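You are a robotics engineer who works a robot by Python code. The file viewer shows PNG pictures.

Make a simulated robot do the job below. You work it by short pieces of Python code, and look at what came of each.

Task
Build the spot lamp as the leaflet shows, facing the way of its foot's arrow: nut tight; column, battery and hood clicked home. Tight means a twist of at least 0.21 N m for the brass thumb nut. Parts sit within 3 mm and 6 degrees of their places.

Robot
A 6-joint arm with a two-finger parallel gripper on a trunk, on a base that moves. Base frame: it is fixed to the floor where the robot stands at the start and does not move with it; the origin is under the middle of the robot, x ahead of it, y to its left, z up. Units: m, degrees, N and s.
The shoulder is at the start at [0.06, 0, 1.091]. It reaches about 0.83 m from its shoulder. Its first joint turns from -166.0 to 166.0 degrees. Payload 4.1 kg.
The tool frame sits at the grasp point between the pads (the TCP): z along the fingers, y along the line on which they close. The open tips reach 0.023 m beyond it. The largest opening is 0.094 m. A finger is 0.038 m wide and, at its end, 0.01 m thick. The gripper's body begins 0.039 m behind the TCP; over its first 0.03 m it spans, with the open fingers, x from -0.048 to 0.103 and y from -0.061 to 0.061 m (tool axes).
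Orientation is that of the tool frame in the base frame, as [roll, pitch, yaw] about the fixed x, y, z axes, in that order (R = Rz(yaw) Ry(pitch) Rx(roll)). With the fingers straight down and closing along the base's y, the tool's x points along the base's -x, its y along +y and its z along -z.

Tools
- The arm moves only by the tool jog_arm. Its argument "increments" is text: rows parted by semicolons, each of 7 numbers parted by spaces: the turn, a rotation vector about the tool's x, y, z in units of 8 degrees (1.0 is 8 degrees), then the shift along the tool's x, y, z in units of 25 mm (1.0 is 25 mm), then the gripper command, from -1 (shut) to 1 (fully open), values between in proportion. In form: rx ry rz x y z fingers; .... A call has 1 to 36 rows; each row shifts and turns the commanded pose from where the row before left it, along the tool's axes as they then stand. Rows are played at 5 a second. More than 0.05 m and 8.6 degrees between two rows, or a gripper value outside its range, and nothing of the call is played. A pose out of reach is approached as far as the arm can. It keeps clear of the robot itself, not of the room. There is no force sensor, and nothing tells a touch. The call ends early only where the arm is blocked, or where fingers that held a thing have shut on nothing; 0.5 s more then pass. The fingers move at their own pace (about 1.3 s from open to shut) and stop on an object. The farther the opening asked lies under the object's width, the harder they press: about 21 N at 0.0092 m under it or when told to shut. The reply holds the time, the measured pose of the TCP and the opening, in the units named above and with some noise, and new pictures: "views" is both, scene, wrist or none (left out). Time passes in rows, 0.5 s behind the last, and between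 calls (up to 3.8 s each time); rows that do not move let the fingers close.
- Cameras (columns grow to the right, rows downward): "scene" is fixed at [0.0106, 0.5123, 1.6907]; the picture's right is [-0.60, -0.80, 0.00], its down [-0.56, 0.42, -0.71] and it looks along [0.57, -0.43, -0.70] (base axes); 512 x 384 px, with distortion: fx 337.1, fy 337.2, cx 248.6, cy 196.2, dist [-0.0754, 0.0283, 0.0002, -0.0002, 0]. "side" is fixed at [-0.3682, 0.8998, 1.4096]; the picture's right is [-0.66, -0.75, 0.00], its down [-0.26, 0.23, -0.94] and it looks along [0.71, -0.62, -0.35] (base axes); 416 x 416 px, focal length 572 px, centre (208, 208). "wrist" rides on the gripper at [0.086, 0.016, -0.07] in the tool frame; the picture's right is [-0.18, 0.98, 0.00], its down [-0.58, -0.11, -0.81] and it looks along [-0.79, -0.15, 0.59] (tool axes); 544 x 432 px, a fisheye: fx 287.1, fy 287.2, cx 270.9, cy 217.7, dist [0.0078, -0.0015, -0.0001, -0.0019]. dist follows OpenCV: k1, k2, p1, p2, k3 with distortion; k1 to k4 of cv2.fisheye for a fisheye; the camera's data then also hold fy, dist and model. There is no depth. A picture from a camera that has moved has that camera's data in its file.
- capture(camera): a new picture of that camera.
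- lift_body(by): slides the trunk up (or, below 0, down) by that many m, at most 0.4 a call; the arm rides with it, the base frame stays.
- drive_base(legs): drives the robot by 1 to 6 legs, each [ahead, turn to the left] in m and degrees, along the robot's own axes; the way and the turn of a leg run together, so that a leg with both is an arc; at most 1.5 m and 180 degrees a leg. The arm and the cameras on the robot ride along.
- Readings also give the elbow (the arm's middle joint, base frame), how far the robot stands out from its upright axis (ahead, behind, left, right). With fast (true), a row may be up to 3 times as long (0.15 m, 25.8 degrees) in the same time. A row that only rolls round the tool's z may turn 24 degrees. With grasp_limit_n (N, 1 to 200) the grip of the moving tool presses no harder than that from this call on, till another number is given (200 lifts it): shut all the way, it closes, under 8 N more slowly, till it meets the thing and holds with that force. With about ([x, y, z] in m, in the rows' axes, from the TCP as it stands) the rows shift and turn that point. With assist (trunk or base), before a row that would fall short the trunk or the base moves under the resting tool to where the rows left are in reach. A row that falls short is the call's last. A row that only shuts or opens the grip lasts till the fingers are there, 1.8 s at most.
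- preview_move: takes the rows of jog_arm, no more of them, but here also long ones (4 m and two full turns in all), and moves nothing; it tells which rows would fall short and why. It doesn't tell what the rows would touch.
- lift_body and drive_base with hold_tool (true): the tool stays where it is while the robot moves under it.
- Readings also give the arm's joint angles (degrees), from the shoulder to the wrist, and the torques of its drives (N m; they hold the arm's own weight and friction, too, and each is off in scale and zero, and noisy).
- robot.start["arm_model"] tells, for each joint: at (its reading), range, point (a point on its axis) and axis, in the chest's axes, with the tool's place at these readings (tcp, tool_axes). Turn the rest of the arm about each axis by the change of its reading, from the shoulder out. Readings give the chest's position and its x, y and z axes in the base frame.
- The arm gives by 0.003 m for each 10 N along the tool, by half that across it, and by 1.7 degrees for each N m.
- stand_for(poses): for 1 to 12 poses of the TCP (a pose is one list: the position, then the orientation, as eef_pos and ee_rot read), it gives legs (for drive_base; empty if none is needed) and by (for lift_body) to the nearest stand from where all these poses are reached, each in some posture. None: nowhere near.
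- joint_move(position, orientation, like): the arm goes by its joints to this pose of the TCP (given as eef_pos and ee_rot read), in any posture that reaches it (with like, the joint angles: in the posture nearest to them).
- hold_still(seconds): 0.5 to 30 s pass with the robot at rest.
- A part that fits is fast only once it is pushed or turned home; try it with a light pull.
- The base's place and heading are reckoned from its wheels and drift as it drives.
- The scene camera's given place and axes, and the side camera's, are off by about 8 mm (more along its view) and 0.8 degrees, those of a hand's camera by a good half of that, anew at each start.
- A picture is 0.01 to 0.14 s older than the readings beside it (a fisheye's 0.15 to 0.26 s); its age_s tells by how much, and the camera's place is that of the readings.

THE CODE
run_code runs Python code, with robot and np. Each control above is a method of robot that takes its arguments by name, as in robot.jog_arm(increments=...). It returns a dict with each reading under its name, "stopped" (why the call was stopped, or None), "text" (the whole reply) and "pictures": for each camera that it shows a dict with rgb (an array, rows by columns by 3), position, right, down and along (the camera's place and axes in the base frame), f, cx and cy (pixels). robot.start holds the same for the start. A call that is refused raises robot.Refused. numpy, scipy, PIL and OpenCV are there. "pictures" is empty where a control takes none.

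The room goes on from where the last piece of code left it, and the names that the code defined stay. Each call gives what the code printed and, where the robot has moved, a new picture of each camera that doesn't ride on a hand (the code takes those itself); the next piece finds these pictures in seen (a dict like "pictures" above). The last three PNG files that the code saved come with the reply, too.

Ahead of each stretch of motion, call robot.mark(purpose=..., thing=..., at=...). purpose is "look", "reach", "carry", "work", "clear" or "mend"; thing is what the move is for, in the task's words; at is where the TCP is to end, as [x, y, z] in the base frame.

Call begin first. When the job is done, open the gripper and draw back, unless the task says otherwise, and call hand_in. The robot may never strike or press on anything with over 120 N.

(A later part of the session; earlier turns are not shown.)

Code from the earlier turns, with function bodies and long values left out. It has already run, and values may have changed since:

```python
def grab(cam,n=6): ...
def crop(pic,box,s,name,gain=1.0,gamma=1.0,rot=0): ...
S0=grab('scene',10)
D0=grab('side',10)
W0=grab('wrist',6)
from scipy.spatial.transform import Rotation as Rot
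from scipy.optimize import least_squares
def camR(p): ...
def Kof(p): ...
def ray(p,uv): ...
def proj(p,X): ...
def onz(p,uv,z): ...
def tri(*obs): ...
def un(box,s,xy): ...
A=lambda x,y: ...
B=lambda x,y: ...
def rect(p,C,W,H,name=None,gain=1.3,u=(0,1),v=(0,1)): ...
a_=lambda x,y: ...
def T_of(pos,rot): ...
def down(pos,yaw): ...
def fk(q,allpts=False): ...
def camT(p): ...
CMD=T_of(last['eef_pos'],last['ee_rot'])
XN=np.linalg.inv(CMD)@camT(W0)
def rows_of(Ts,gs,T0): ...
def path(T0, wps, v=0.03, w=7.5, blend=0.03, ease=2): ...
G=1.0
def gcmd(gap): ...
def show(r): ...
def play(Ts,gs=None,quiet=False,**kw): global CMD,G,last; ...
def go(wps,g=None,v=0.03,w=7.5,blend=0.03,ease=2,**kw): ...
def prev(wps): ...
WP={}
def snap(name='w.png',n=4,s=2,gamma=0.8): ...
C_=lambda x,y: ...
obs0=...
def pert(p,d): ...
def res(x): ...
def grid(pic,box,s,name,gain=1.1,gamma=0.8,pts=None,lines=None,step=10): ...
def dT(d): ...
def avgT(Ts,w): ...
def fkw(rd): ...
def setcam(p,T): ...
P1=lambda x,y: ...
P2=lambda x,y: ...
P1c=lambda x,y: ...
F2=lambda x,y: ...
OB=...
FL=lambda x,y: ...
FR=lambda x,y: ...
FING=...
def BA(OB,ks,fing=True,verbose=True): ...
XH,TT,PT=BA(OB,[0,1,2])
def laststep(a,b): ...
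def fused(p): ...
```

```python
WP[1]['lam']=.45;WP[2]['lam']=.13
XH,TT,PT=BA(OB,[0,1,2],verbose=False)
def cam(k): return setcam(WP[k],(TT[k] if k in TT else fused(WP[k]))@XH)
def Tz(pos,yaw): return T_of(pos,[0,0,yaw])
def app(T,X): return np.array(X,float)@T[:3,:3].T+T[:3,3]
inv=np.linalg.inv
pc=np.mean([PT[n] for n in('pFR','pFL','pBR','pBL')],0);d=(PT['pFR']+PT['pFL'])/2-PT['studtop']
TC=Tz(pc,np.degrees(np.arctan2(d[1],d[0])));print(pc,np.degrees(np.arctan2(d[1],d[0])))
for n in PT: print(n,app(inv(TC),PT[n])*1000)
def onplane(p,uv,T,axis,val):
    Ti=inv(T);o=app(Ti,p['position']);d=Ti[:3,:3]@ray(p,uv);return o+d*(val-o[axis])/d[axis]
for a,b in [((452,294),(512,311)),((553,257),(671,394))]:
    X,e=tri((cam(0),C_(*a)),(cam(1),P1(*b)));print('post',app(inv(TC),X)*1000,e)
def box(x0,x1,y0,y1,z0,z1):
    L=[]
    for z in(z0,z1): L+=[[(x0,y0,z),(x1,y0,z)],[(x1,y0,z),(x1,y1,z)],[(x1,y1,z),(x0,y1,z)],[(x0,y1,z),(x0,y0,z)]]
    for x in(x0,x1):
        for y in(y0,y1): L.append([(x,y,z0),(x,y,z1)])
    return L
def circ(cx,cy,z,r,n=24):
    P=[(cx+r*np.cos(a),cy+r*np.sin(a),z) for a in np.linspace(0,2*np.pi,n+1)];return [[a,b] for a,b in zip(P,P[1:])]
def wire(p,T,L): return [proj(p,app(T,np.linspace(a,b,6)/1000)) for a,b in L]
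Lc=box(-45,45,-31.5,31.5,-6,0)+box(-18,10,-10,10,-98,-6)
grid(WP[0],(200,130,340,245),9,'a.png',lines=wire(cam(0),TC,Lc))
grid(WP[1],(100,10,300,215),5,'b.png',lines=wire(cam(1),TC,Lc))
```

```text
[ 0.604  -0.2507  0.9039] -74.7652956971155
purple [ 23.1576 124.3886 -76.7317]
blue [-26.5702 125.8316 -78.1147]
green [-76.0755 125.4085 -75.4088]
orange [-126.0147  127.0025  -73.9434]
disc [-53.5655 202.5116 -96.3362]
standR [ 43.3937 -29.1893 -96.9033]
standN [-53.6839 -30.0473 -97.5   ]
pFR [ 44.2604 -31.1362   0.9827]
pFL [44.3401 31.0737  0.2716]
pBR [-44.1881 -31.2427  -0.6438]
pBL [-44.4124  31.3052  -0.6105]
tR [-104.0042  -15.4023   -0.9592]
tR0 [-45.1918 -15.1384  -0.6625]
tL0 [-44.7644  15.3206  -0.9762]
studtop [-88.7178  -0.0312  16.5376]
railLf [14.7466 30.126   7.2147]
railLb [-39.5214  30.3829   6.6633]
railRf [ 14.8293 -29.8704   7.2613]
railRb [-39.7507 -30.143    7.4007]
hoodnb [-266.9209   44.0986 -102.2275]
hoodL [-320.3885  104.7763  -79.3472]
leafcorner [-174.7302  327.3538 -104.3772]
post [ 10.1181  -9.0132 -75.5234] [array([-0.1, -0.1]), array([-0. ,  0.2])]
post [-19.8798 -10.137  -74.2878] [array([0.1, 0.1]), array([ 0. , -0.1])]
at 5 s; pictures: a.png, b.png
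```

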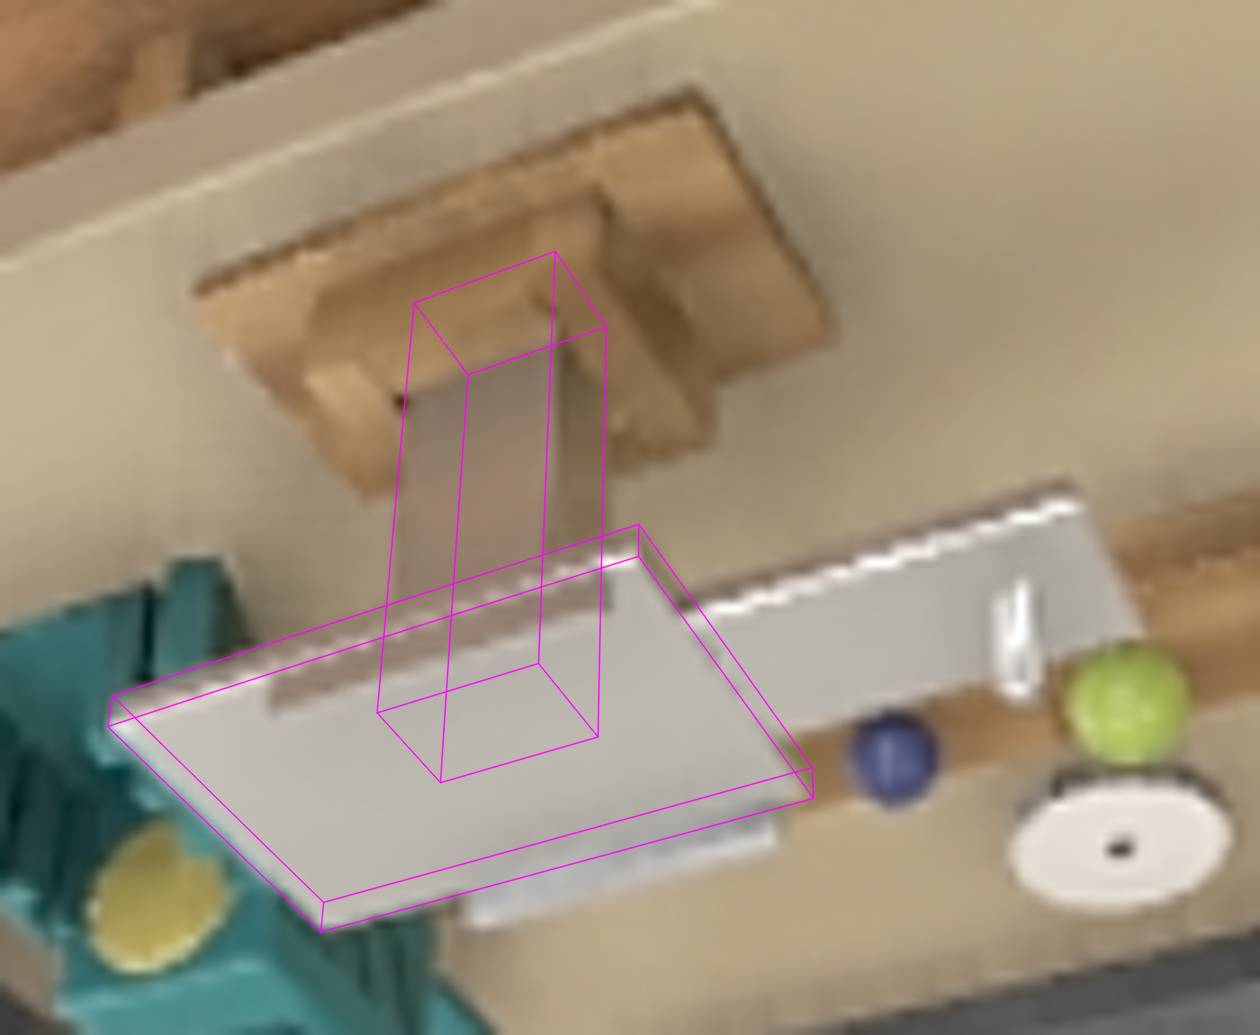

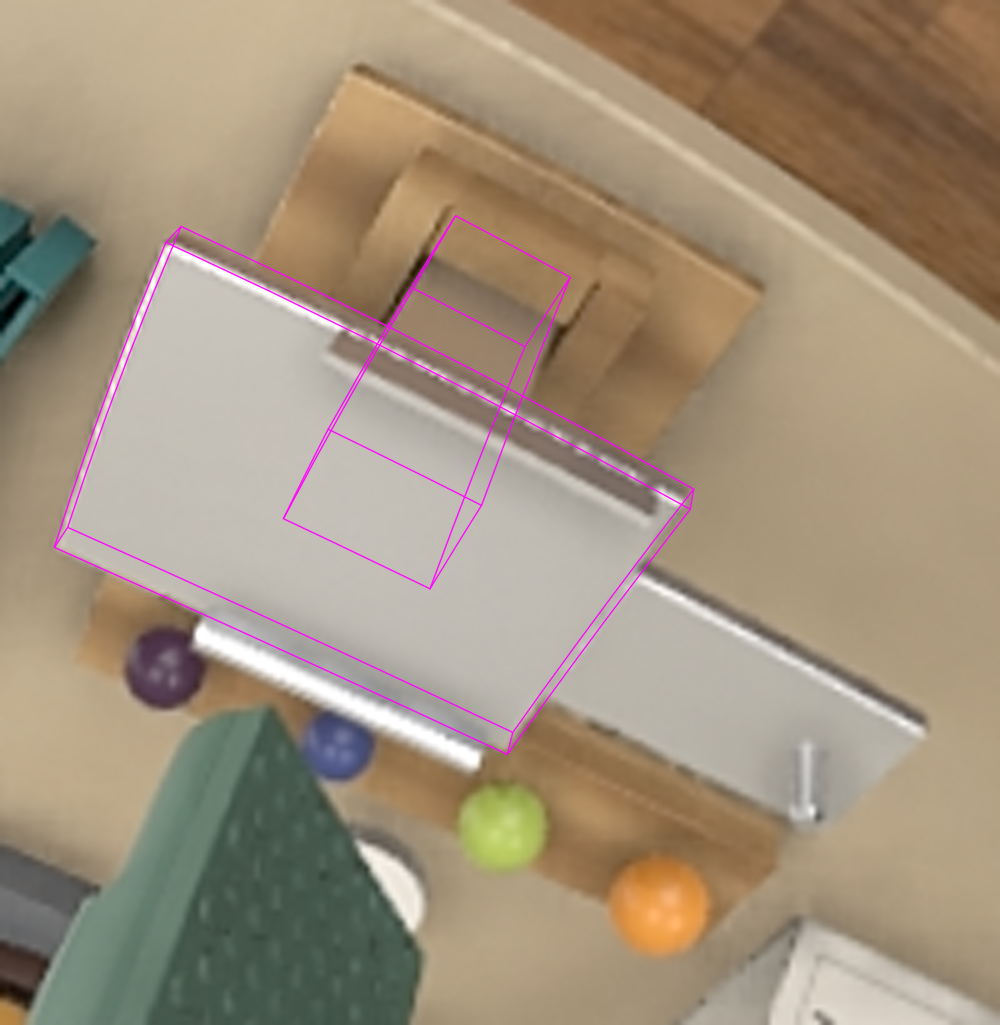

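```python
CMD[:3,3]+=[0.0002,0.0008,0.0]   # start reading's noise
def go(wps,g=None,v=0.03,w=7.5,blend=0.03,ease=2,settle=1,then=None,**kw):
    if isinstance(wps,np.ndarray): wps=[wps]
    Ts=path(CMD,wps,v,w,blend,ease);Ts+=[Ts[-1]]*settle
    gs=[G if g is None else g]*len(Ts)
    if then is not None: Ts.append(Ts[-1]);gs.append(then)
    return play(Ts,gs,**kw)
go(down([0.604,-0.2507,0.9065],285.3),v=0.02,g=gcmd(0.080),then=-1)
snap('a.png')
robot.mark(purpose='carry',thing='column',at=[0.98,-0.49,0.92])
go(down([0.604,-0.2507,0.975],285.3),v=0.015)
snap('b.png');
```

```text
t 7.2 pos [0.6035, -0.2511, 0.9054] rot [-179.8, 0.0, -74.6] gap 0.0638 | meas-cmd mm [-0.5 -0.4 -1.1] deg [ 0.05 -0.19  0.1 ] stopped None
   q [24.8, 59.6, 0.0, 59.9, 0.1, 60.5, -130.2] tau [-0.11, -19.98, -0.6, -4.8, 0.06, -0.05, 0.02] chest [0.0005, -0.0001, 1.0908]
wrist picture 3 cam in tool [ 0.0872  0.015  -0.0712]
t 9.0 pos [0.6031, -0.2501, 0.976] rot [-179.8, 0.0, -74.6] gap 0.0638 | meas-cmd mm [-0.9  0.6  1. ] deg [ 0.05 -0.19  0.1 ] stopped None
   q [24.7, 53.7, 0.0, 58.6, 0.0, 67.7, -130.1] tau [-0.29, -20.38, -0.63, -5.19, 0.03, 0.03, 0.09] chest [0.0007, -0.0002, 1.0908]
wrist picture 4 cam in tool [ 0.0854  0.013  -0.0688]
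at 9 s; pictures: scene, side, a.png, b.png
```

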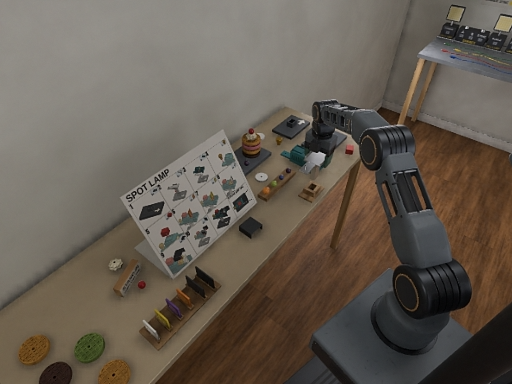

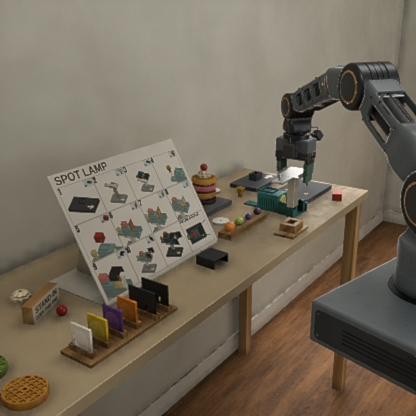

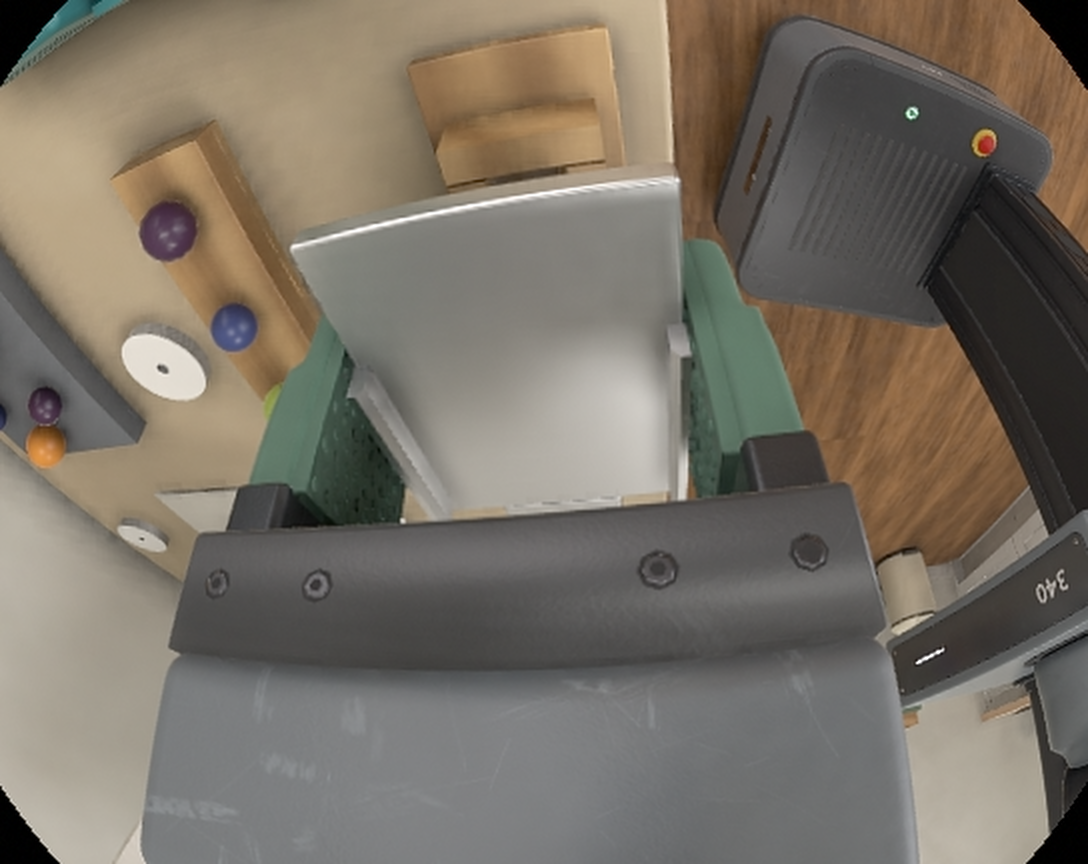

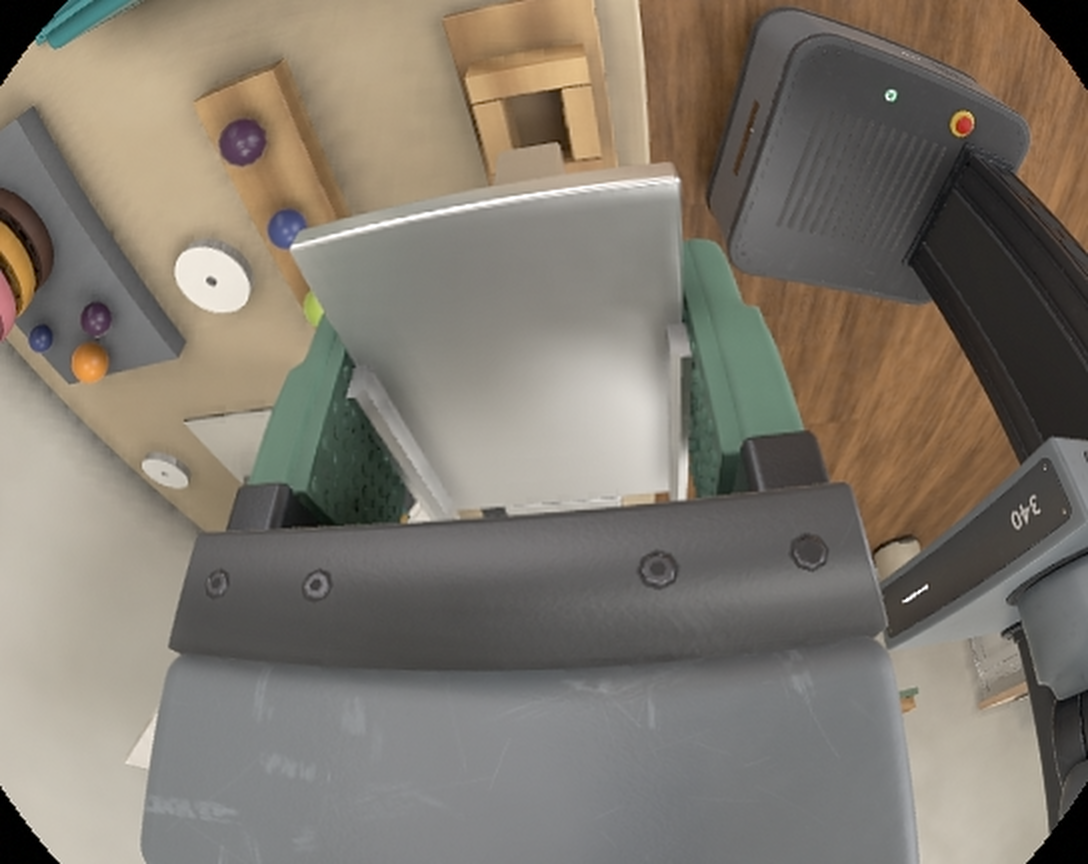

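```python
def blob(p,uv,r,mode='diff',it=3):
    # centroid of the patch that is like the centre and unlike its ring
    a=np.asarray(p['rgb'],float);uv=np.array(uv,float);yy,xx=np.mgrid[:a.shape[0],:a.shape[1]]
    for i in range(it):
        d=np.hypot(xx-uv[0],yy-uv[1]);fg=np.median(a[d<max(0.7*r,0.8)],0);bg=np.median(a[(d>r*1.2+0.8)&(d<r*1.4+2)],0)
        w=np.clip((((a-bg)@(fg-bg))/((fg-bg)@(fg-bg))-0.3)/0.4,0,1)*(d<r*1.2+1);uv=np.array([(w*xx).sum(),(w*yy).sum()])/w.sum()
    return uv
OB['purple'].update({3:F2(168,231),4:F2(242,142)});OB['blue'][3]=F2(234,327)
OB['disc'].update({3:blob(WP[3],F2(162,369),2.5),4:blob(WP[4],F2(211,281),2.3),2:blob(WP[2],F2(204,292),2.3)})
OB['disc2']={2:blob(WP[2],F2(158,483),1),3:blob(WP[3],F2(141,539),1),4:blob(WP[4],F2(164,474),1)}
OB['standR'][3]=F2(608,30);OB['standL']={2:P2(709,68),3:F2(409,66),4:F2(443,17)}
OB['leafcorner'].update({3:F2(156,492),4:F2(185,420)})
OB['estop']={2:blob(WP[2],F2(892,101),2.5),3:blob(WP[3],F2(911,113),2.5),4:blob(WP[4],F2(891,95),2.5)}
OB['purple2']={2:F2(87,329),3:F2(45,405),4:F2(96,319)}
XH,TT,PT=BA(OB,[0,1,2,3,4])
for n in('orange','disc','standR','standN','pFR','hoodnb','leafcorner','estop'):print(n,PT[n])
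# fixed cameras from the hand camera's points
mp={'orange':'orange','green':'green','blue':'blue','disc':'disc','standnear':'standN','standR':'standR','plateFR':'pFR','hoodL':'hoodL'}
obs0['hoodnb']=(A(168,1106),B(240,868),None)
extra={'cherry':[(1,F2(163,533))],'nut':[(1,un((15,20),8,(125,1215)))]}
names=list(obs0);X0=np.array([tri((S0,obs0[n][0]),(D0,obs0[n][1]))[0] for n in names])
def res(x):
    cs=[pert(c,x[6*i:6*i+6]) for i,c in enumerate((S0,D0))];X=x[12:].reshape(-1,3);r=[]
    for i,c in enumerate(cs):
        pr=proj(c,X)
        for j,n in enumerate(names): r+=list((pr[j]-obs0[n][i])/0.3)
        r+=list(x[6*i:6*i+3]/np.array([.005,.005,.008]))+list(x[6*i+3:6*i+6]/np.radians(.5))
    for j,n in enumerate(names):
        if n in mp: r+=list((X[j]-PT[mp[n]])/0.0007)
        if n=='nut': r+=list((proj(cam(1),X[j])-extra[n][0][1])/0.5)
    return np.array(r)
s=least_squares(res,np.r_[np.zeros(12),X0.ravel()],x_scale=0.01);print(s.cost,s.x[:12].reshape(2,6))
dS,dD=s.x[:6],s.x[6:12];S0c,D0c=pert(S0,dS),pert(D0,dD)
FP=dict(zip(names,s.x[12:].reshape(-1,3)))
ZT=0.801
e=np.array([onz(D0c,a_(*q),ZT) for q in [(150,1035),(600,708),(920,476)]]+[onz(S0c,a_(*q),ZT) for q in [(380,955),(620,705),(790,515)]]);print(e)
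ud=np.linalg.svd(e[:,:2]-e[:,:2].mean(0))[2][0];ud*=np.sign(ud[1]);vd=np.array([ud[1],-ud[0]]);v0=(e[:,:2]@vd).mean();TH=np.degrees(np.arctan2(vd[1],vd[0]));print(TH,v0)
vu=lambda X:np.array([X[:2]@vd-v0,X[:2]@ud,X[2]])
for n in FP: print(n,FP[n],vu(FP[n]))
print('corner',vu(e[2]),'leg',[vu(onz(D0c,a_(*q),0)) for q in[(829,968),(847,977),(860,966)]],vu(onz(cam(0),F2(346,130),0)))
for n,a,b in [('arrow',(570,176),(621,222)),('foot L top',(337,238),(351,272)),('foot near top',(488,298),(533,303)),('foot R top',(640,180),(698,224)),('pin top',(819,116),(899,63))]:
    X=tri((S0c,A(*a)),(D0c,B(*b)))[0];print(n,X,vu(X))
for n,a,b in [('plat FL top',(780,836),(781,755)),('plat FL bot',(776,866),(778,847)),('white top far',(359,801),(179,805)),('door1 top far',(490,667),(355,696))]:
    X=tri((S0c,a_(*a)),(D0c,a_(*b)))[0];print(n,X,vu(X))
zb=PT['estop'][2]
print('lift column',onz(cam(4),F2(968,150),zb),onz(cam(4),F2(907,262),zb))
```

```text
cost 32.69706128063529 n 82
handeye mm [ 3.738   1.5134 -2.0991] deg [-0.1155 -0.0658 -0.2605] sd [0.2629 0.6341 1.1895] [0.1009 0.1105 0.0653] fing [-1.0582  0.4021  0.1448 -4.8512]
0 [0.0669 0.2909 0.2085] [ 0.0377  0.0275 -0.0821]
1 [-0.3339 -0.1655 -0.0605] [-0.0432  0.002   0.0286]
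2 [-0.1334  0.5105 -0.0773] [-0.0124 -0.0222 -0.1903]
3 [-0.0181 -0.1821 -0.2781] [ 0.0575 -0.025   0.0363]
4 [0.7707 0.0887 0.202 ] [0.0187 0.0278 0.0888]
{('leafcorner', 1): array([ 0.2, -0.6]), ('f', 1): array([-0.1, -0.7]), ('f', 3): array([0.3, 1. ])}
orange [ 0.693  -0.0956  0.8302]
disc [ 0.7845 -0.1456  0.808 ]
standR [ 0.5871 -0.3003  0.8069]
standN [ 0.5606 -0.2067  0.8065]
pFR [ 0.5855 -0.3016  0.9049]
hoodnb [0.5758 0.0185 0.802 ]
leafcorner [0.871  0.0027 0.8005]
estop [ 0.0553 -0.1552  0.2216]
22.09806777628782 [[ 0.002  -0.0061 -0.0052 -0.0058  0.0048  0.0064]
 [-0.0044 -0.0074  0.0095  0.0007 -0.0006  0.008 ]]
[[ 0.3506  0.5921  0.801 ]
 [ 0.4759  0.0756  0.801 ]
 [ 0.6657 -0.7096  0.801 ]
 [ 0.359   0.5457  0.801 ]
 [ 0.4401  0.1843  0.801 ]
 [ 0.5391 -0.2078  0.801 ]]
13.64454912755635 0.47728829297575887
orange [ 0.6929 -0.0959  0.8304] [ 0.1734 -0.2566  0.8304]
green [ 0.7051 -0.1439  0.829 ] [ 0.1739 -0.3062  0.829 ]
blue [ 0.7182 -0.1921  0.8264] [ 0.1754 -0.3561  0.8264]
disc [ 0.7844 -0.1458  0.8082] [ 0.2506 -0.3268  0.8082]
standnear [ 0.5614 -0.2064  0.8067] [ 0.0196 -0.333   0.8067]
standR [ 0.5872 -0.3001  0.8069] [ 0.0225 -0.4301  0.8069]
standfar [ 0.6213 -0.1955  0.8027] [ 0.0804 -0.3365  0.8027]
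studb [ 0.5791 -0.1644  0.9041] [ 0.0467 -0.2964  0.9041]
plateFR [ 0.585  -0.3017  0.9044] [ 0.0201 -0.4312  0.9044]
cherry [ 0.9203 -0.2005  0.9295] [ 0.3698 -0.4119  0.9295]
socket [ 0.9779 -0.4875  0.8406] [ 0.358  -0.7044  0.8406]
cherry2 [0.6193 0.4472 0.8131] [0.23   0.2885 0.8131]
hoodnb [0.565  0.0757 0.8048] [ 0.0896 -0.0597  0.8048]
hoodL [0.619  0.0862 0.8235] [ 0.1446 -0.0623  0.8235]
rackR [0.4793 0.2548 0.8046] [0.0486 0.1345 0.8046]
rackL [0.4212 0.4941 0.8044] [0.0486 0.3808 0.8044]
nut [ 0.9102 -0.349   0.8333] [ 0.3249 -0.5539  0.8333]
batt [ 0.6905 -0.5683  0.8212] [ 0.0597 -0.7151  0.8212]
tailhole [ 0.8426 -0.3271  0.8035] [ 0.2644 -0.5166  0.8035]
corner [ 0.0022 -0.8466  0.801 ] leg [array([ 0.0605, -0.811 ,  0.    ]), array([ 0.0291, -0.8065,  0.    ]), array([ 0.0231, -0.8426,  0.    ])] [ 0.028  -0.8059  0.    ]
arrow [ 0.9712 -0.5471  0.8146] [ 0.3374 -0.7608  0.8146]
foot L top [ 1.0077 -0.3931  0.8127] [ 0.4093 -0.6198  0.8127]
foot near top [ 0.9065 -0.4184  0.8155] [ 0.305  -0.6204  0.8155]
foot R top [ 0.9454 -0.5791  0.8127] [ 0.3048 -0.7858  0.8127]
pin top [ 0.8132 -0.5668  0.9248] [ 0.1792 -0.7426  0.9248]
plat FL top [0.1782 0.1951 0.9228] [-0.2581  0.1476  0.9228]
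plat FL bot [0.1762 0.1914 0.8488] [-0.2609  0.1444  0.8488]
white top far [0.4824 0.4929 0.8667] [0.1077 0.3652 0.8667]
door1 top far [0.5423 0.2972 0.8643] [0.1198 0.1609 0.8643]
lift column [-0.1431 -0.1125  0.2216] [-0.1401  0.1516  0.2216]
at 9 s; pictures: none, as the robot has not moved
```

```python
def xy(v,u): return (v+v0)*vd+u*ud
def drive_sim(p,legs):
    x,y,h=p
    for a,t in legs:
        tr=np.radians(t);c=a if abs(tr)<1e-9 else 2*a/tr*np.sin(tr/2);m=np.radians(h)+tr/2;x+=c*np.cos(m);y+=c*np.sin(m);h+=t
    return np.array([x,y,h])
goal=np.r_[xy(-0.1605,-0.4886),TH-70]
s=least_squares(lambda z:(drive_sim((0.0005,0,0),[[0.12,z[0]],[z[1],z[2]]])-goal)*[100,100,1],[-40,0.5,-15])
legs=[[0.12,round(s.x[0],2)],[round(s.x[1],4),round(s.x[2],2)]];print(goal,legs,'other table',onz(S0c,(419,55),0.8),onz(S0c,(419,55),0.95))
r=robot.lift_body(by=0.04);print(r['text'])
r=robot.drive_base(legs=legs);print(r['text']);last=r
print({a:b for a,b in r['pictures']['scene'].items() if a!='rgb'})
```

```text
[  0.4231  -0.4001 -56.3555] [[0.12, np.float64(-41.44)], [np.float64(0.4772), np.float64(-14.91)]] other table [ 1.1113 -1.8213  0.8   ] [ 0.9275 -1.4322  0.95  ]
t: 10.1
eef_pos: [0.6034, -0.2495, 1.0146]
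ee_rot: [-179.9, 0.0, -74.6]
finger_gap: 0.0638
joint angles: [24.7, 53.7, 0.0, 58.6, 0.0, 67.6, -130.1]
joint torques: [-0.1, -21.02, -0.59, -5.66, 0.06, 0.14, 0.03]
elbow: [0.3073, -0.1158, 1.2863]
trunk travel left (down, up): [-0.561, 0.029]
robot x, y, heading: [0.0019, -0.0007, 0.1]
stands out: [0.657, 0.255, 0.276, 0.366]
chest position: [0.0007, -0.0009, 1.1307]
chest axes: [[1.0, 0.0, -0.0001], [0.0, 1.0, 0.0], [0.0001, 0.0, 1.0]]
t: 15.5
eef_pos: [0.5488, -1.0354, 1.0149]
ee_rot: [180.0, 0.0, -130.7]
finger_gap: 0.0638
joint angles: [24.7, 53.7, 0.0, 58.6, 0.0, 67.6, -130.1]
joint torques: [0.02, -21.28, -0.29, -5.23, 0.06, 0.04, 0.04]
elbow: [0.4969, -0.7111, 1.2853]
trunk travel left (down, up): [-0.561, 0.029]
robot x, y, heading: [0.4224, -0.3946, -56.2]
stands out: [0.657, 0.26, 0.276, 0.366]
chest position: [0.4182, -0.3938, 1.1305]
chest axes: [[0.559, -0.8291, -0.0001], [0.8291, 0.559, 0.0001], [0.0, -0.0001, 1.0]]
{'position': array([0.0106, 0.5123, 1.6907]), 'right': array([-0.6034, -0.7974,  0.    ]), 'down': array([-0.5575,  0.4218, -0.715 ]), 'along': array([ 0.5702, -0.4314, -0.6991]), 'f': 337.1, 'cx': 248.6, 'cy': 196.2, 'fy': 337.2, 'dist': array([-0.0754,  0.0283,  0.0002, -0.0002,  0.    ]), 'model': 'radial', 'age_s': 0.075}
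at 16 s; pictures: scene, side
```

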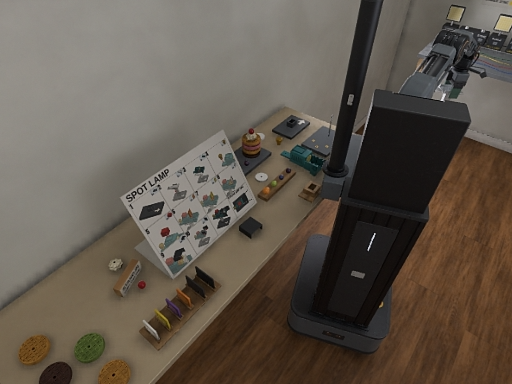

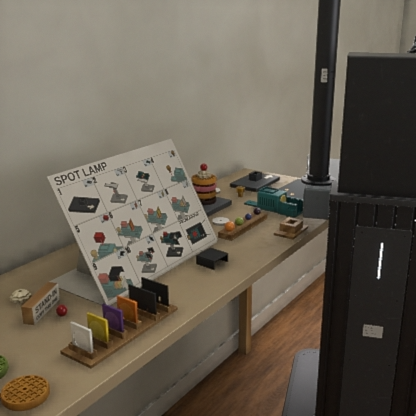

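```python
def chestT(rd):
    Cw=np.eye(4);M=np.array(rd['chest axes'],float).T;u,s_,vt=np.linalg.svd(M);Cw[:3,:3]=u@vt;Cw[:3,3]=rd['chest position'];return Cw
CMD=chestT(last)@inv(chestT(WP[4]['read']))@CMD
def level(T): return down(T[:3,3],np.degrees(np.arctan2(T[1,0],T[0,0])))
CMD=level(CMD);show(last)
print('mast',tri((S0c,(350,100)),(D0c,(324,76))),app(inv(chestT(last)),tri((S0c,(350,100)),(D0c,(324,76)))[0]))
def W(v,u,z,yaw): return down([*xy(v,u),z],yaw)
go([W(0.06,-1.06,1.025,-112),W(0.21,-0.9,1.03,-92),W(0.285,-0.755,1.025,-80)],blend=0.06)
snap('a.png')
go(W(0.357,-0.706,0.985,TH-90),v=0.025)
snap('b.png');
```

```text
t 15.5 pos [0.5488, -1.0354, 1.0149] rot [180.0, 0.0, -130.7] gap 0.0638 | meas-cmd mm [ 1.  -1.3  0.1] deg [-0.   -0.    0.01] stopped None
   q [24.7, 53.7, 0.0, 58.6, 0.0, 67.6, -130.1] tau [0.02, -21.28, -0.29, -5.23, 0.06, 0.04, 0.04] chest [0.4182, -0.3938, 1.1305]
mast (array([ 0.512 , -0.234 ,  1.2345]), [array([ 0.2, -0. ]), array([-0.2,  0. ])]) [-0.08    0.1671  0.104 ]
t 20.7 pos [0.9197, -0.5541, 1.0237] rot [-179.8, -0.2, -80.1] gap 0.0638 | meas-cmd mm [ 0.8 -0.2 -1.3] deg [-0.16 -0.23 -0.1 ] stopped None
   q [-42.8, 30.9, 0.0, 97.2, -0.1, 51.7, -112.9] tau [-0.06, -16.11, -0.55, -4.3, 0.1, 0.11, 0.01] chest [0.4185, -0.3936, 1.1305]
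wrist picture 5 cam in tool [ 0.0863  0.0151 -0.0699]
t 22.3 pos [0.9789, -0.4873, 0.9851] rot [-180.0, -0.2, -76.6] gap 0.0638 | meas-cmd mm [1.6 2.  0.1] deg [-0.19 -0.05 -0.24] stopped None
   q [-51.3, 42.3, 0.0, 84.8, -0.2, 52.8, -107.9] tau [-0.22, -17.95, -0.72, -4.32, 0.09, 0.05, -0.01] chest [0.4185, -0.3936, 1.1305]
wrist picture 6 cam in tool [ 0.0874  0.016  -0.0705]
at 22 s; pictures: scene, side, a.png, b.png
```

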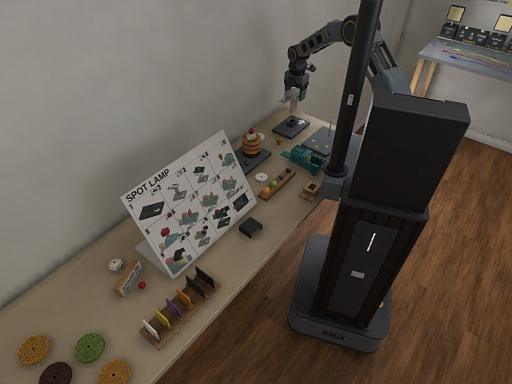

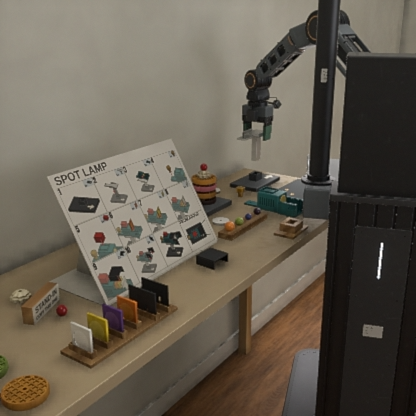

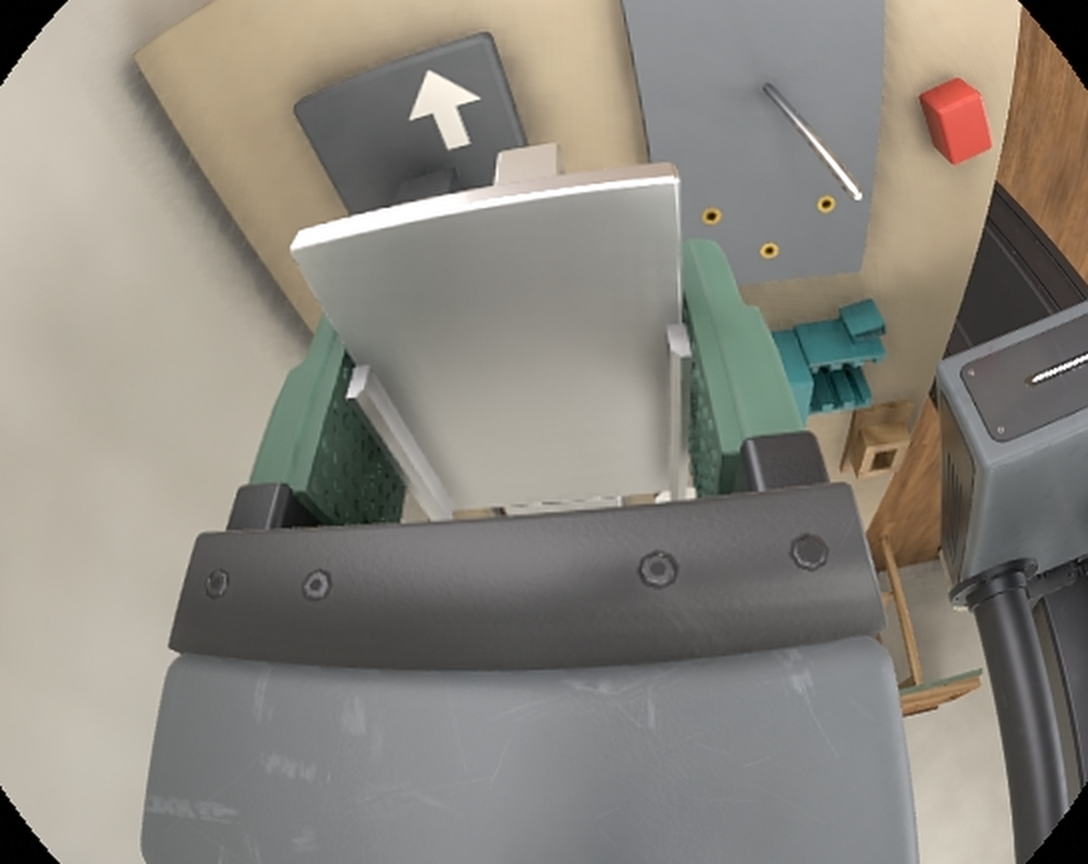

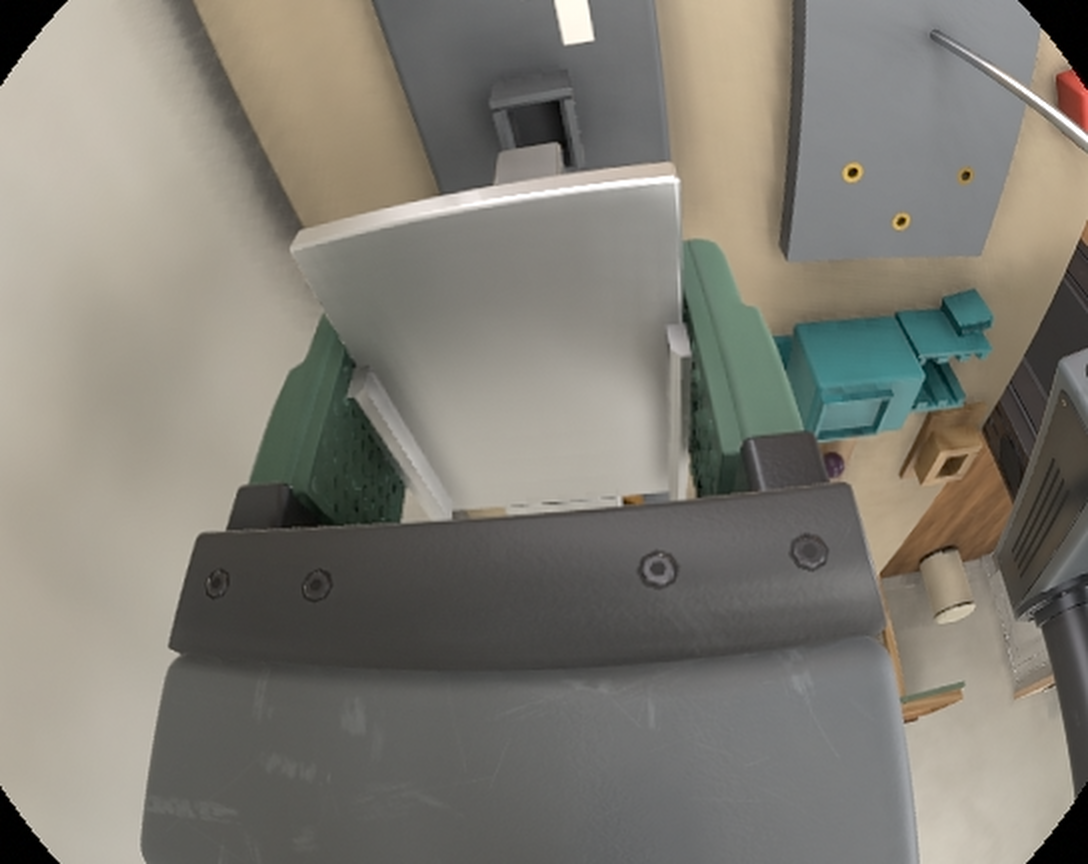

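```python
grid(WP[6],(225,0,315,105),11,'a.png',1.6)
grid(WP[5],(140,10,290,115),8,'b.png',1.4)
grid(WP[6],(380,135,505,245),9,'c.png',1.4)
```

```text
at 22 s; pictures: a.png, b.png, c.png
```

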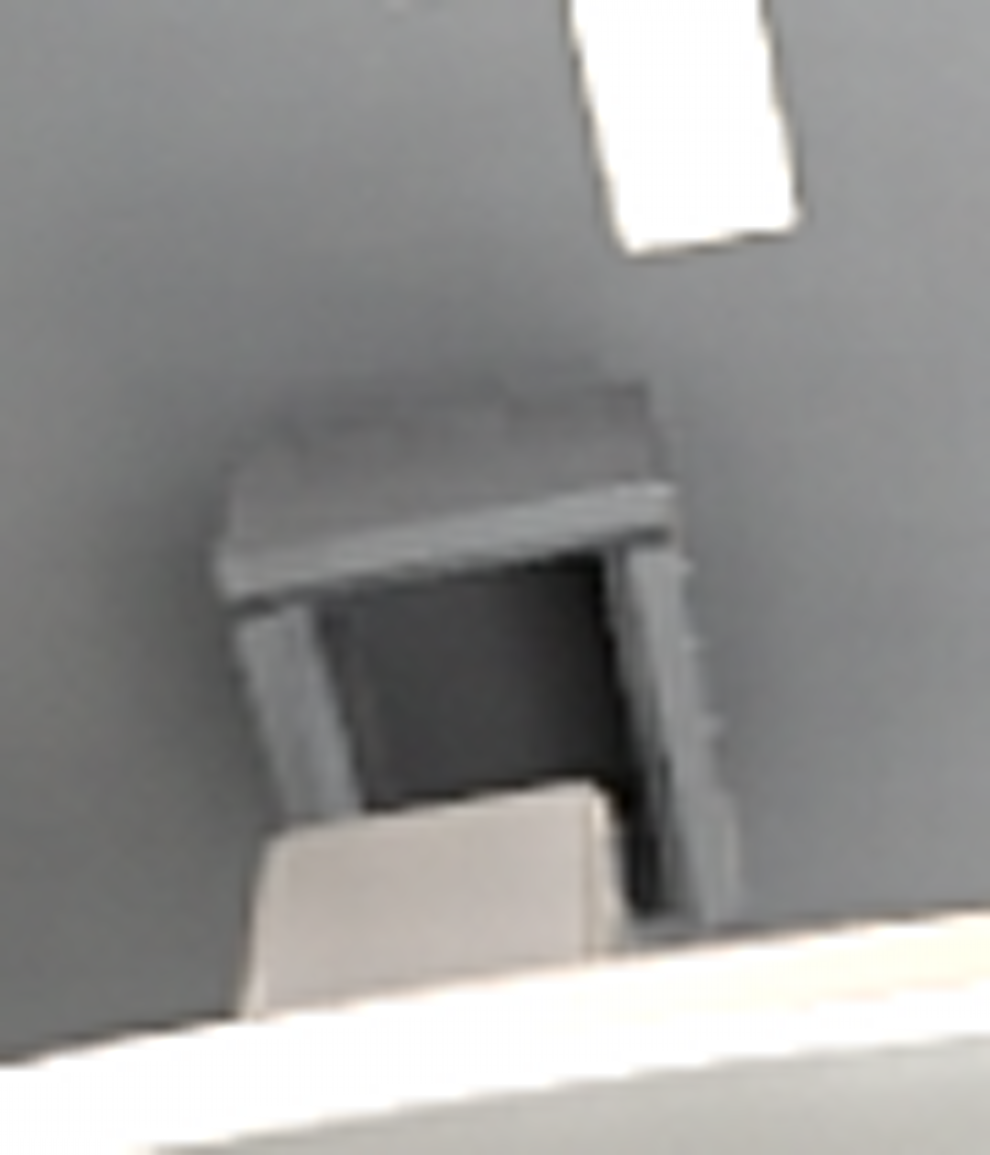

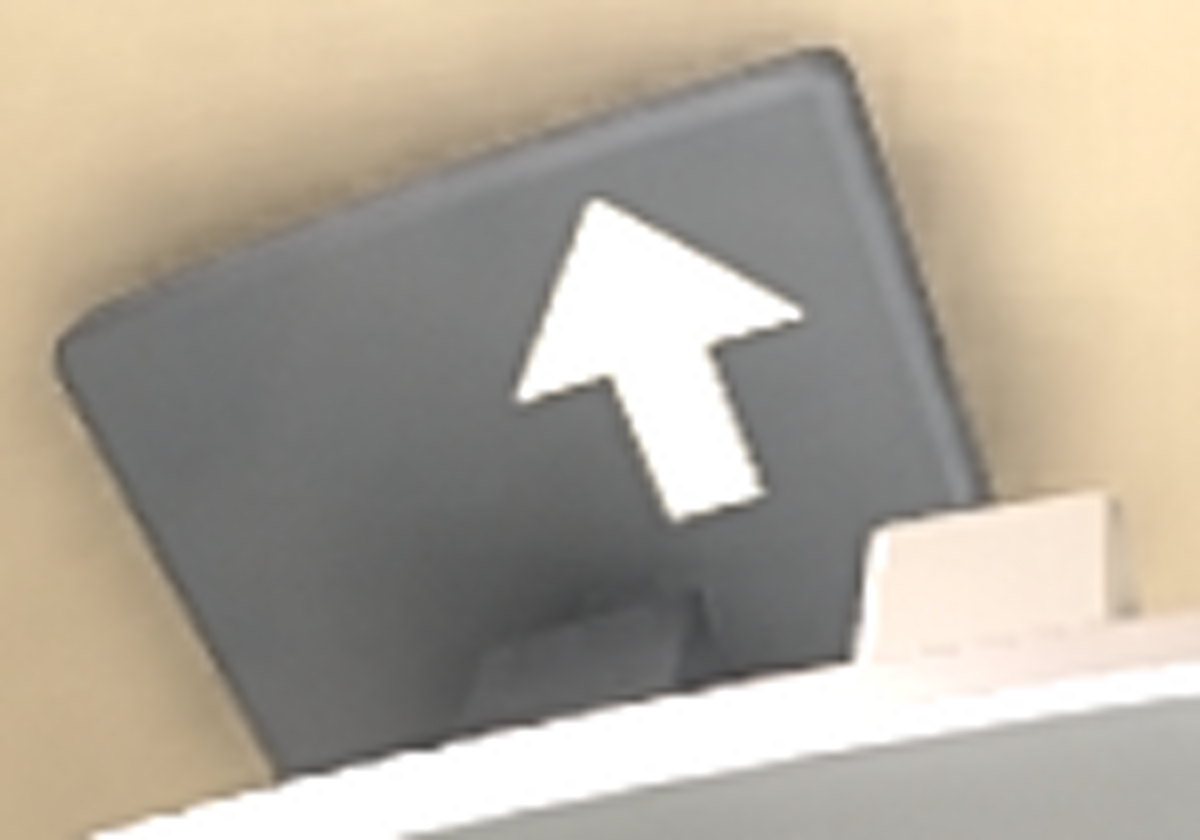

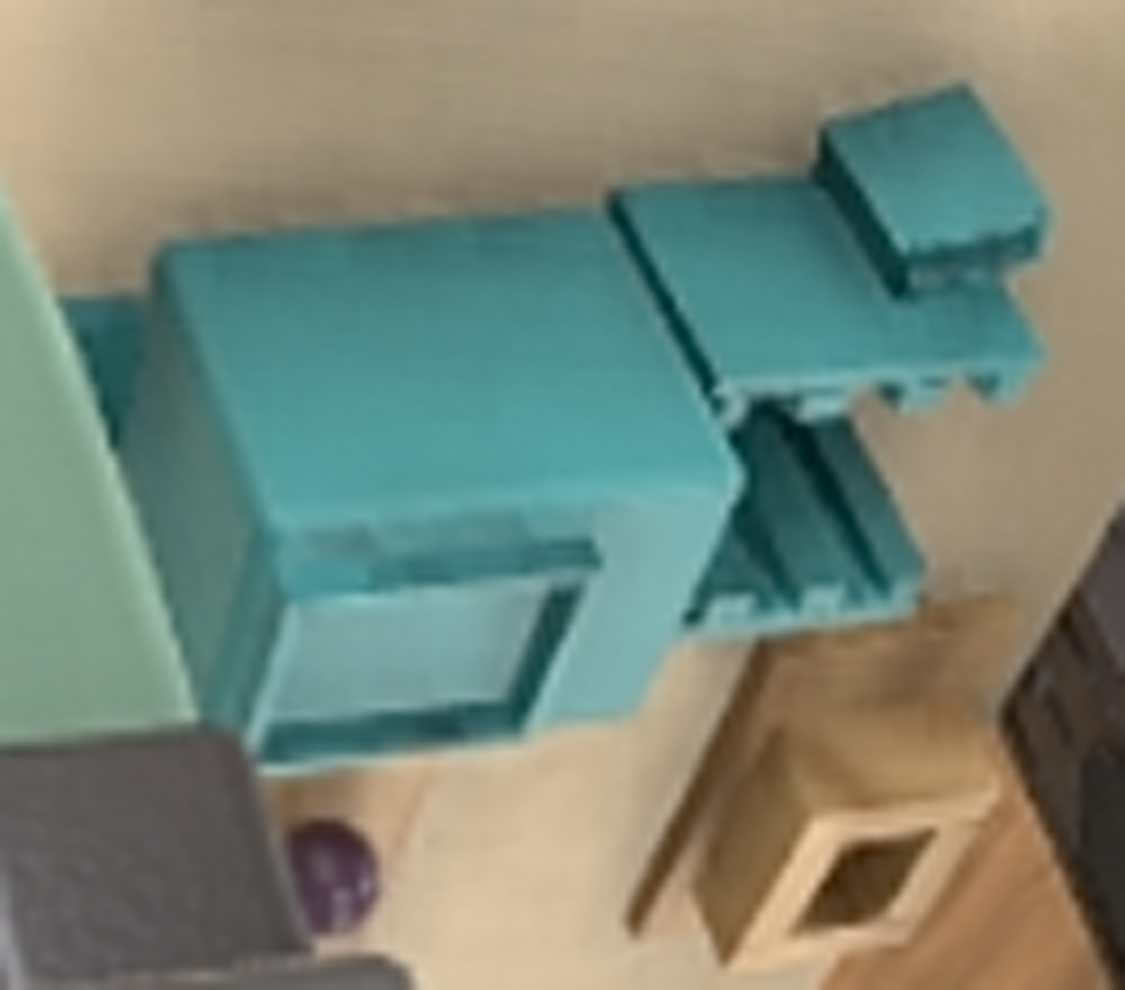

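```python
Q6=lambda x,y:un((225,0),11,(x,y));Q5=lambda x,y:un((140,10),8,(x,y))
def ring(p,uv,r=5):
    a=np.asarray(p['rgb'],float);uv=np.array(uv,float);yy,xx=np.mgrid[:a.shape[0],:a.shape[1]]
    from scipy.ndimage import binary_fill_holes
    d=np.hypot(xx-uv[0],yy-uv[1]);y=(a[...,0]-a[...,2]);m=y[d<r+2].max();w=np.clip((y/m-0.2)/0.4,0,1)*(d<r+3);w=np.maximum(w,binary_fill_holes(w>0.7));return np.array([(w*xx).sum(),(w*yy).sum()])/w.sum()
OB['ringA']={5:ring(WP[5],F2(711,215)),6:ring(WP[6],F2(852,172))}
OB['ringB']={5:ring(WP[5],F2(769,250)),6:ring(WP[6],F2(901,220))}
OB['ringC']={5:ring(WP[5],F2(826,204)),6:ring(WP[6],F2(965,175))}
OB['arrL']={5:Q5(674,524),6:Q6(625,256)};OB['arrR']={5:Q5(767,494),6:Q6(802,228)}
OB['pinb']={5:F2(767,87),6:F2(934,35)}
XH,TT,PT=BA(OB,list(range(7)))
for n in('ringA','ringB','ringC','arrL','arrR','pinb'):print(n,PT[n])
zf=0.8135
c5,c6=cam(5),cam(6)
ar=[onz(c5,Q5(*q),zf) for q in[(596,196),(514,404),(805,316),(674,524),(767,494)]];print(np.array(ar))
ang=lambda d:np.degrees(np.arctan2(d[1],d[0]))
print('arrow yaw',ang(ar[0]-(ar[3]+ar[4])/2),ang(ar[1]-ar[2])-90)
for a,b in[((70,400),(274,772)),((860,92),(992,490))]:
    p,q=onz(c5,Q5(*a),zf-.002),onz(c5,Q5(*b),zf-.002);print('edge5',p,q,ang(p-q))
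for a,b in[((373,2),(439,190)),((657,2),(668,160))]:
    p,q=onz(c6,F2(*a),zf-.002),onz(c6,F2(*b),zf-.002);print('edge6',p,q,ang(p-q))
print('socket foot',onz(c6,Q6(648,382),zf),onz(c6,Q6(236,452),zf),onz(c5,Q5(690,592),zf))
for z in(0.836,0.839,0.842): print(z,[onz(c6,Q6(*q),z) for q in[(216,556),(672,484),(312,606),(626,548),(700,915),(745,915)]])
ch=setcam(W0,XH)
for z in(0.098,0.101): print('post in tool',[onz(ch,Q6(*q),z)*1000 for q in[(266,835),(600,781)]])
print('plate in tool',[onz(ch,F2(*q),0.0025)*1000 for q in[(291,249),(680,181)]])
print('column frame in tool',inv(TT[3])@np.r_[np.mean([PT[n] for n in('pFR','pFL','pBR','pBL')],0),1]*1000)
print(TT[6],CMD)
```

```text
cost 34.18574345582337 n 88
handeye mm [ 3.7881  1.5277 -2.0868] deg [-0.1098 -0.0886 -0.2546] sd [0.2605 0.6335 1.1936] [0.1003 0.1095 0.0652] fing [-1.068   0.404   0.1462 -4.8532]
0 [0.0453 0.3288 0.191 ] [ 0.0352  0.0232 -0.0876]
1 [-0.3464 -0.1641 -0.0551] [-0.0437  0.0008  0.0274]
2 [-0.1223  0.5297 -0.0763] [-0.0135 -0.0216 -0.1897]
3 [-0.0007 -0.1714 -0.2745] [ 0.0568 -0.0243  0.0367]
4 [0.7794 0.1027 0.2092] [0.0176 0.028  0.0892]
5 [ 0.2882 -0.1771  0.0495] [0.0075 0.0228 0.0193]
6 [-0.3008  0.159  -0.0491] [-0.0053 -0.0185 -0.0095]
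{('leafcorner', 1): array([ 0.2, -0.6]), ('f', 1): array([-0. , -0.7]), ('f', 3): array([0.3, 1. ])}
ringA [ 0.8224 -0.471   0.814 ]
ringB [ 0.7814 -0.4498  0.8144]
ringC [ 0.7539 -0.4874  0.8146]
arrL [ 0.9683 -0.5106  0.8134]
arrR [ 0.9555 -0.514   0.8132]
pinb [ 0.8054 -0.5528  0.8137]
[[ 0.9731 -0.5576  0.8135]
 [ 0.9871 -0.5297  0.8135]
 [ 0.9487 -0.5394  0.8135]
 [ 0.9681 -0.5104  0.8135]
 [ 0.9555 -0.5141  0.8135]]
arrow yaw -75.97869267246014 -75.9045596197037
edge5 [ 1.0482 -0.5377  0.8115] [ 1.0322 -0.4746  0.8115] -75.82561351816871
edge5 [ 0.9405 -0.5686  0.8115] [ 0.9263 -0.5128  0.8115] -75.71363849811817
edge6 [ 1.0462 -0.531   0.8115] [ 1.0229 -0.4367  0.8115] -76.11188539049812
edge6 [ 0.9324 -0.534   0.8115] [ 0.916  -0.4595  0.8115] -77.5823630261113
socket foot [ 0.966  -0.5005  0.8135] [ 0.997  -0.4932  0.8135] [ 0.9671 -0.4999  0.8135]
0.836 [array([ 0.9967, -0.4925,  0.836 ]), array([ 0.9649, -0.4996,  0.836 ]), array([ 0.9899, -0.4887,  0.836 ]), array([ 0.9678, -0.4944,  0.836 ]), array([ 0.9601, -0.4643,  0.836 ]), array([ 0.9567, -0.4645,  0.836 ])]
0.839 [array([ 0.9965, -0.4937,  0.839 ]), array([ 0.9651, -0.5006,  0.839 ]), array([ 0.9897, -0.4899,  0.839 ]), array([ 0.968 , -0.4955,  0.839 ]), array([ 0.9603, -0.4658,  0.839 ]), array([ 0.957, -0.466,  0.839])]
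0.842 [array([ 0.9963, -0.4948,  0.842 ]), array([ 0.9653, -0.5016,  0.842 ]), array([ 0.9896, -0.491 ,  0.842 ]), array([ 0.9681, -0.4965,  0.842 ]), array([ 0.9606, -0.4673,  0.842 ]), array([ 0.9573, -0.4675,  0.842 ])]
post in tool [array([ 9.058 , -9.6847, 98.    ]), array([ 8.9317,  9.687 , 98.    ])]
post in tool [array([  7.7003, -10.2004, 101.    ]), array([  7.5718,   9.5128, 101.    ])]
plate in tool [array([ 44.0126, -30.4979,   2.5   ]), array([43.5475, 31.5913,  2.5   ])]
column frame in tool [  -0.6099    0.141     2.3828 1000.    ]
[[ 0.2311 -0.9729  0.0005  0.9782]
 [-0.9729 -0.2311 -0.0031 -0.4873]
 [ 0.0032  0.0002 -1.      0.9856]
 [ 0.      0.      0.      1.    ]] [[ 0.2359 -0.9718 -0.      0.9773]
 [-0.9718 -0.2359 -0.     -0.4893]
 [ 0.      0.     -1.      0.985 ]
 [ 0.      0.      0.      1.    ]]
at 22 s; pictures: none, as the robot has not moved
```

```python
def yawof(T): return np.degrees(np.arctan2(T[1,0],T[0,0]))
for k in range(7): print(k,(TT[k][:3,3]-WP[k]['cmd'][:3,3])*1000,yawof(TT[k])-yawof(WP[k]['cmd']))
CMD[:3,3]+=[0.0007,0.0006,0.0]
go(down([0.9770,-0.4825,0.9445],-75.9),v=0.015)
p=snap(None);k=len(WP)-1;T=fused(p);print(T,yawof(T))
TF=Tz([0.9756,-0.4770,0.839],-75.9)
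Ls=box(-21,21,-16,16,-25.5,0)+box(-15,15,-10,10,0,0)
grid(p,(215,30,325,120),10,'a.png',1.4,lines=wire(cam(k),TF,Ls),pts=proj(cam(k),[PT['arrL'],PT['arrR']]))
grid(p,(215,30,325,120),10,'b.png',1.4)
```

```text
0 [ 0.2468  1.0369 -0.2305] 0.09043587069794512
1 [-1.2777  1.7539  1.6209] -0.8073047089028194
2 [-1.3883  1.1377 -0.4842] -0.04957869540673698
3 [ 0.1329 -0.5059 -0.0737] 0.020067780752995645
4 [0.4203 0.0821 0.0837] -0.01395805207633316
5 [ 0.7908 -0.0069 -1.4933] -0.22406211319625413
6 [0.8766 1.972  0.5902] -0.28534553684995956
t 23.8 pos [0.9777, -0.482, 0.9429] rot [179.9, -0.2, -76.0] gap 0.0638 | meas-cmd mm [ 0.7  0.5 -1.6] deg [-0.22  0.05 -0.1 ] stopped None
   q [-51.8, 46.5, 0.0, 85.5, -0.3, 48.0, -107.9] tau [0.09, -18.38, -0.22, -4.87, 0.11, 0.03, 0.02] chest [0.4185, -0.3936, 1.1305]
wrist picture 7 cam in tool [ 0.0879  0.0154 -0.0694]
[[ 0.2406 -0.9706 -0.0003  0.9773]
 [-0.9706 -0.2406 -0.0037 -0.4827]
 [ 0.0036  0.0012 -1.      0.9432]
 [ 0.      0.      0.      1.    ]] -76.07552281287927
at 24 s; pictures: scene, side, a.png, b.png
```

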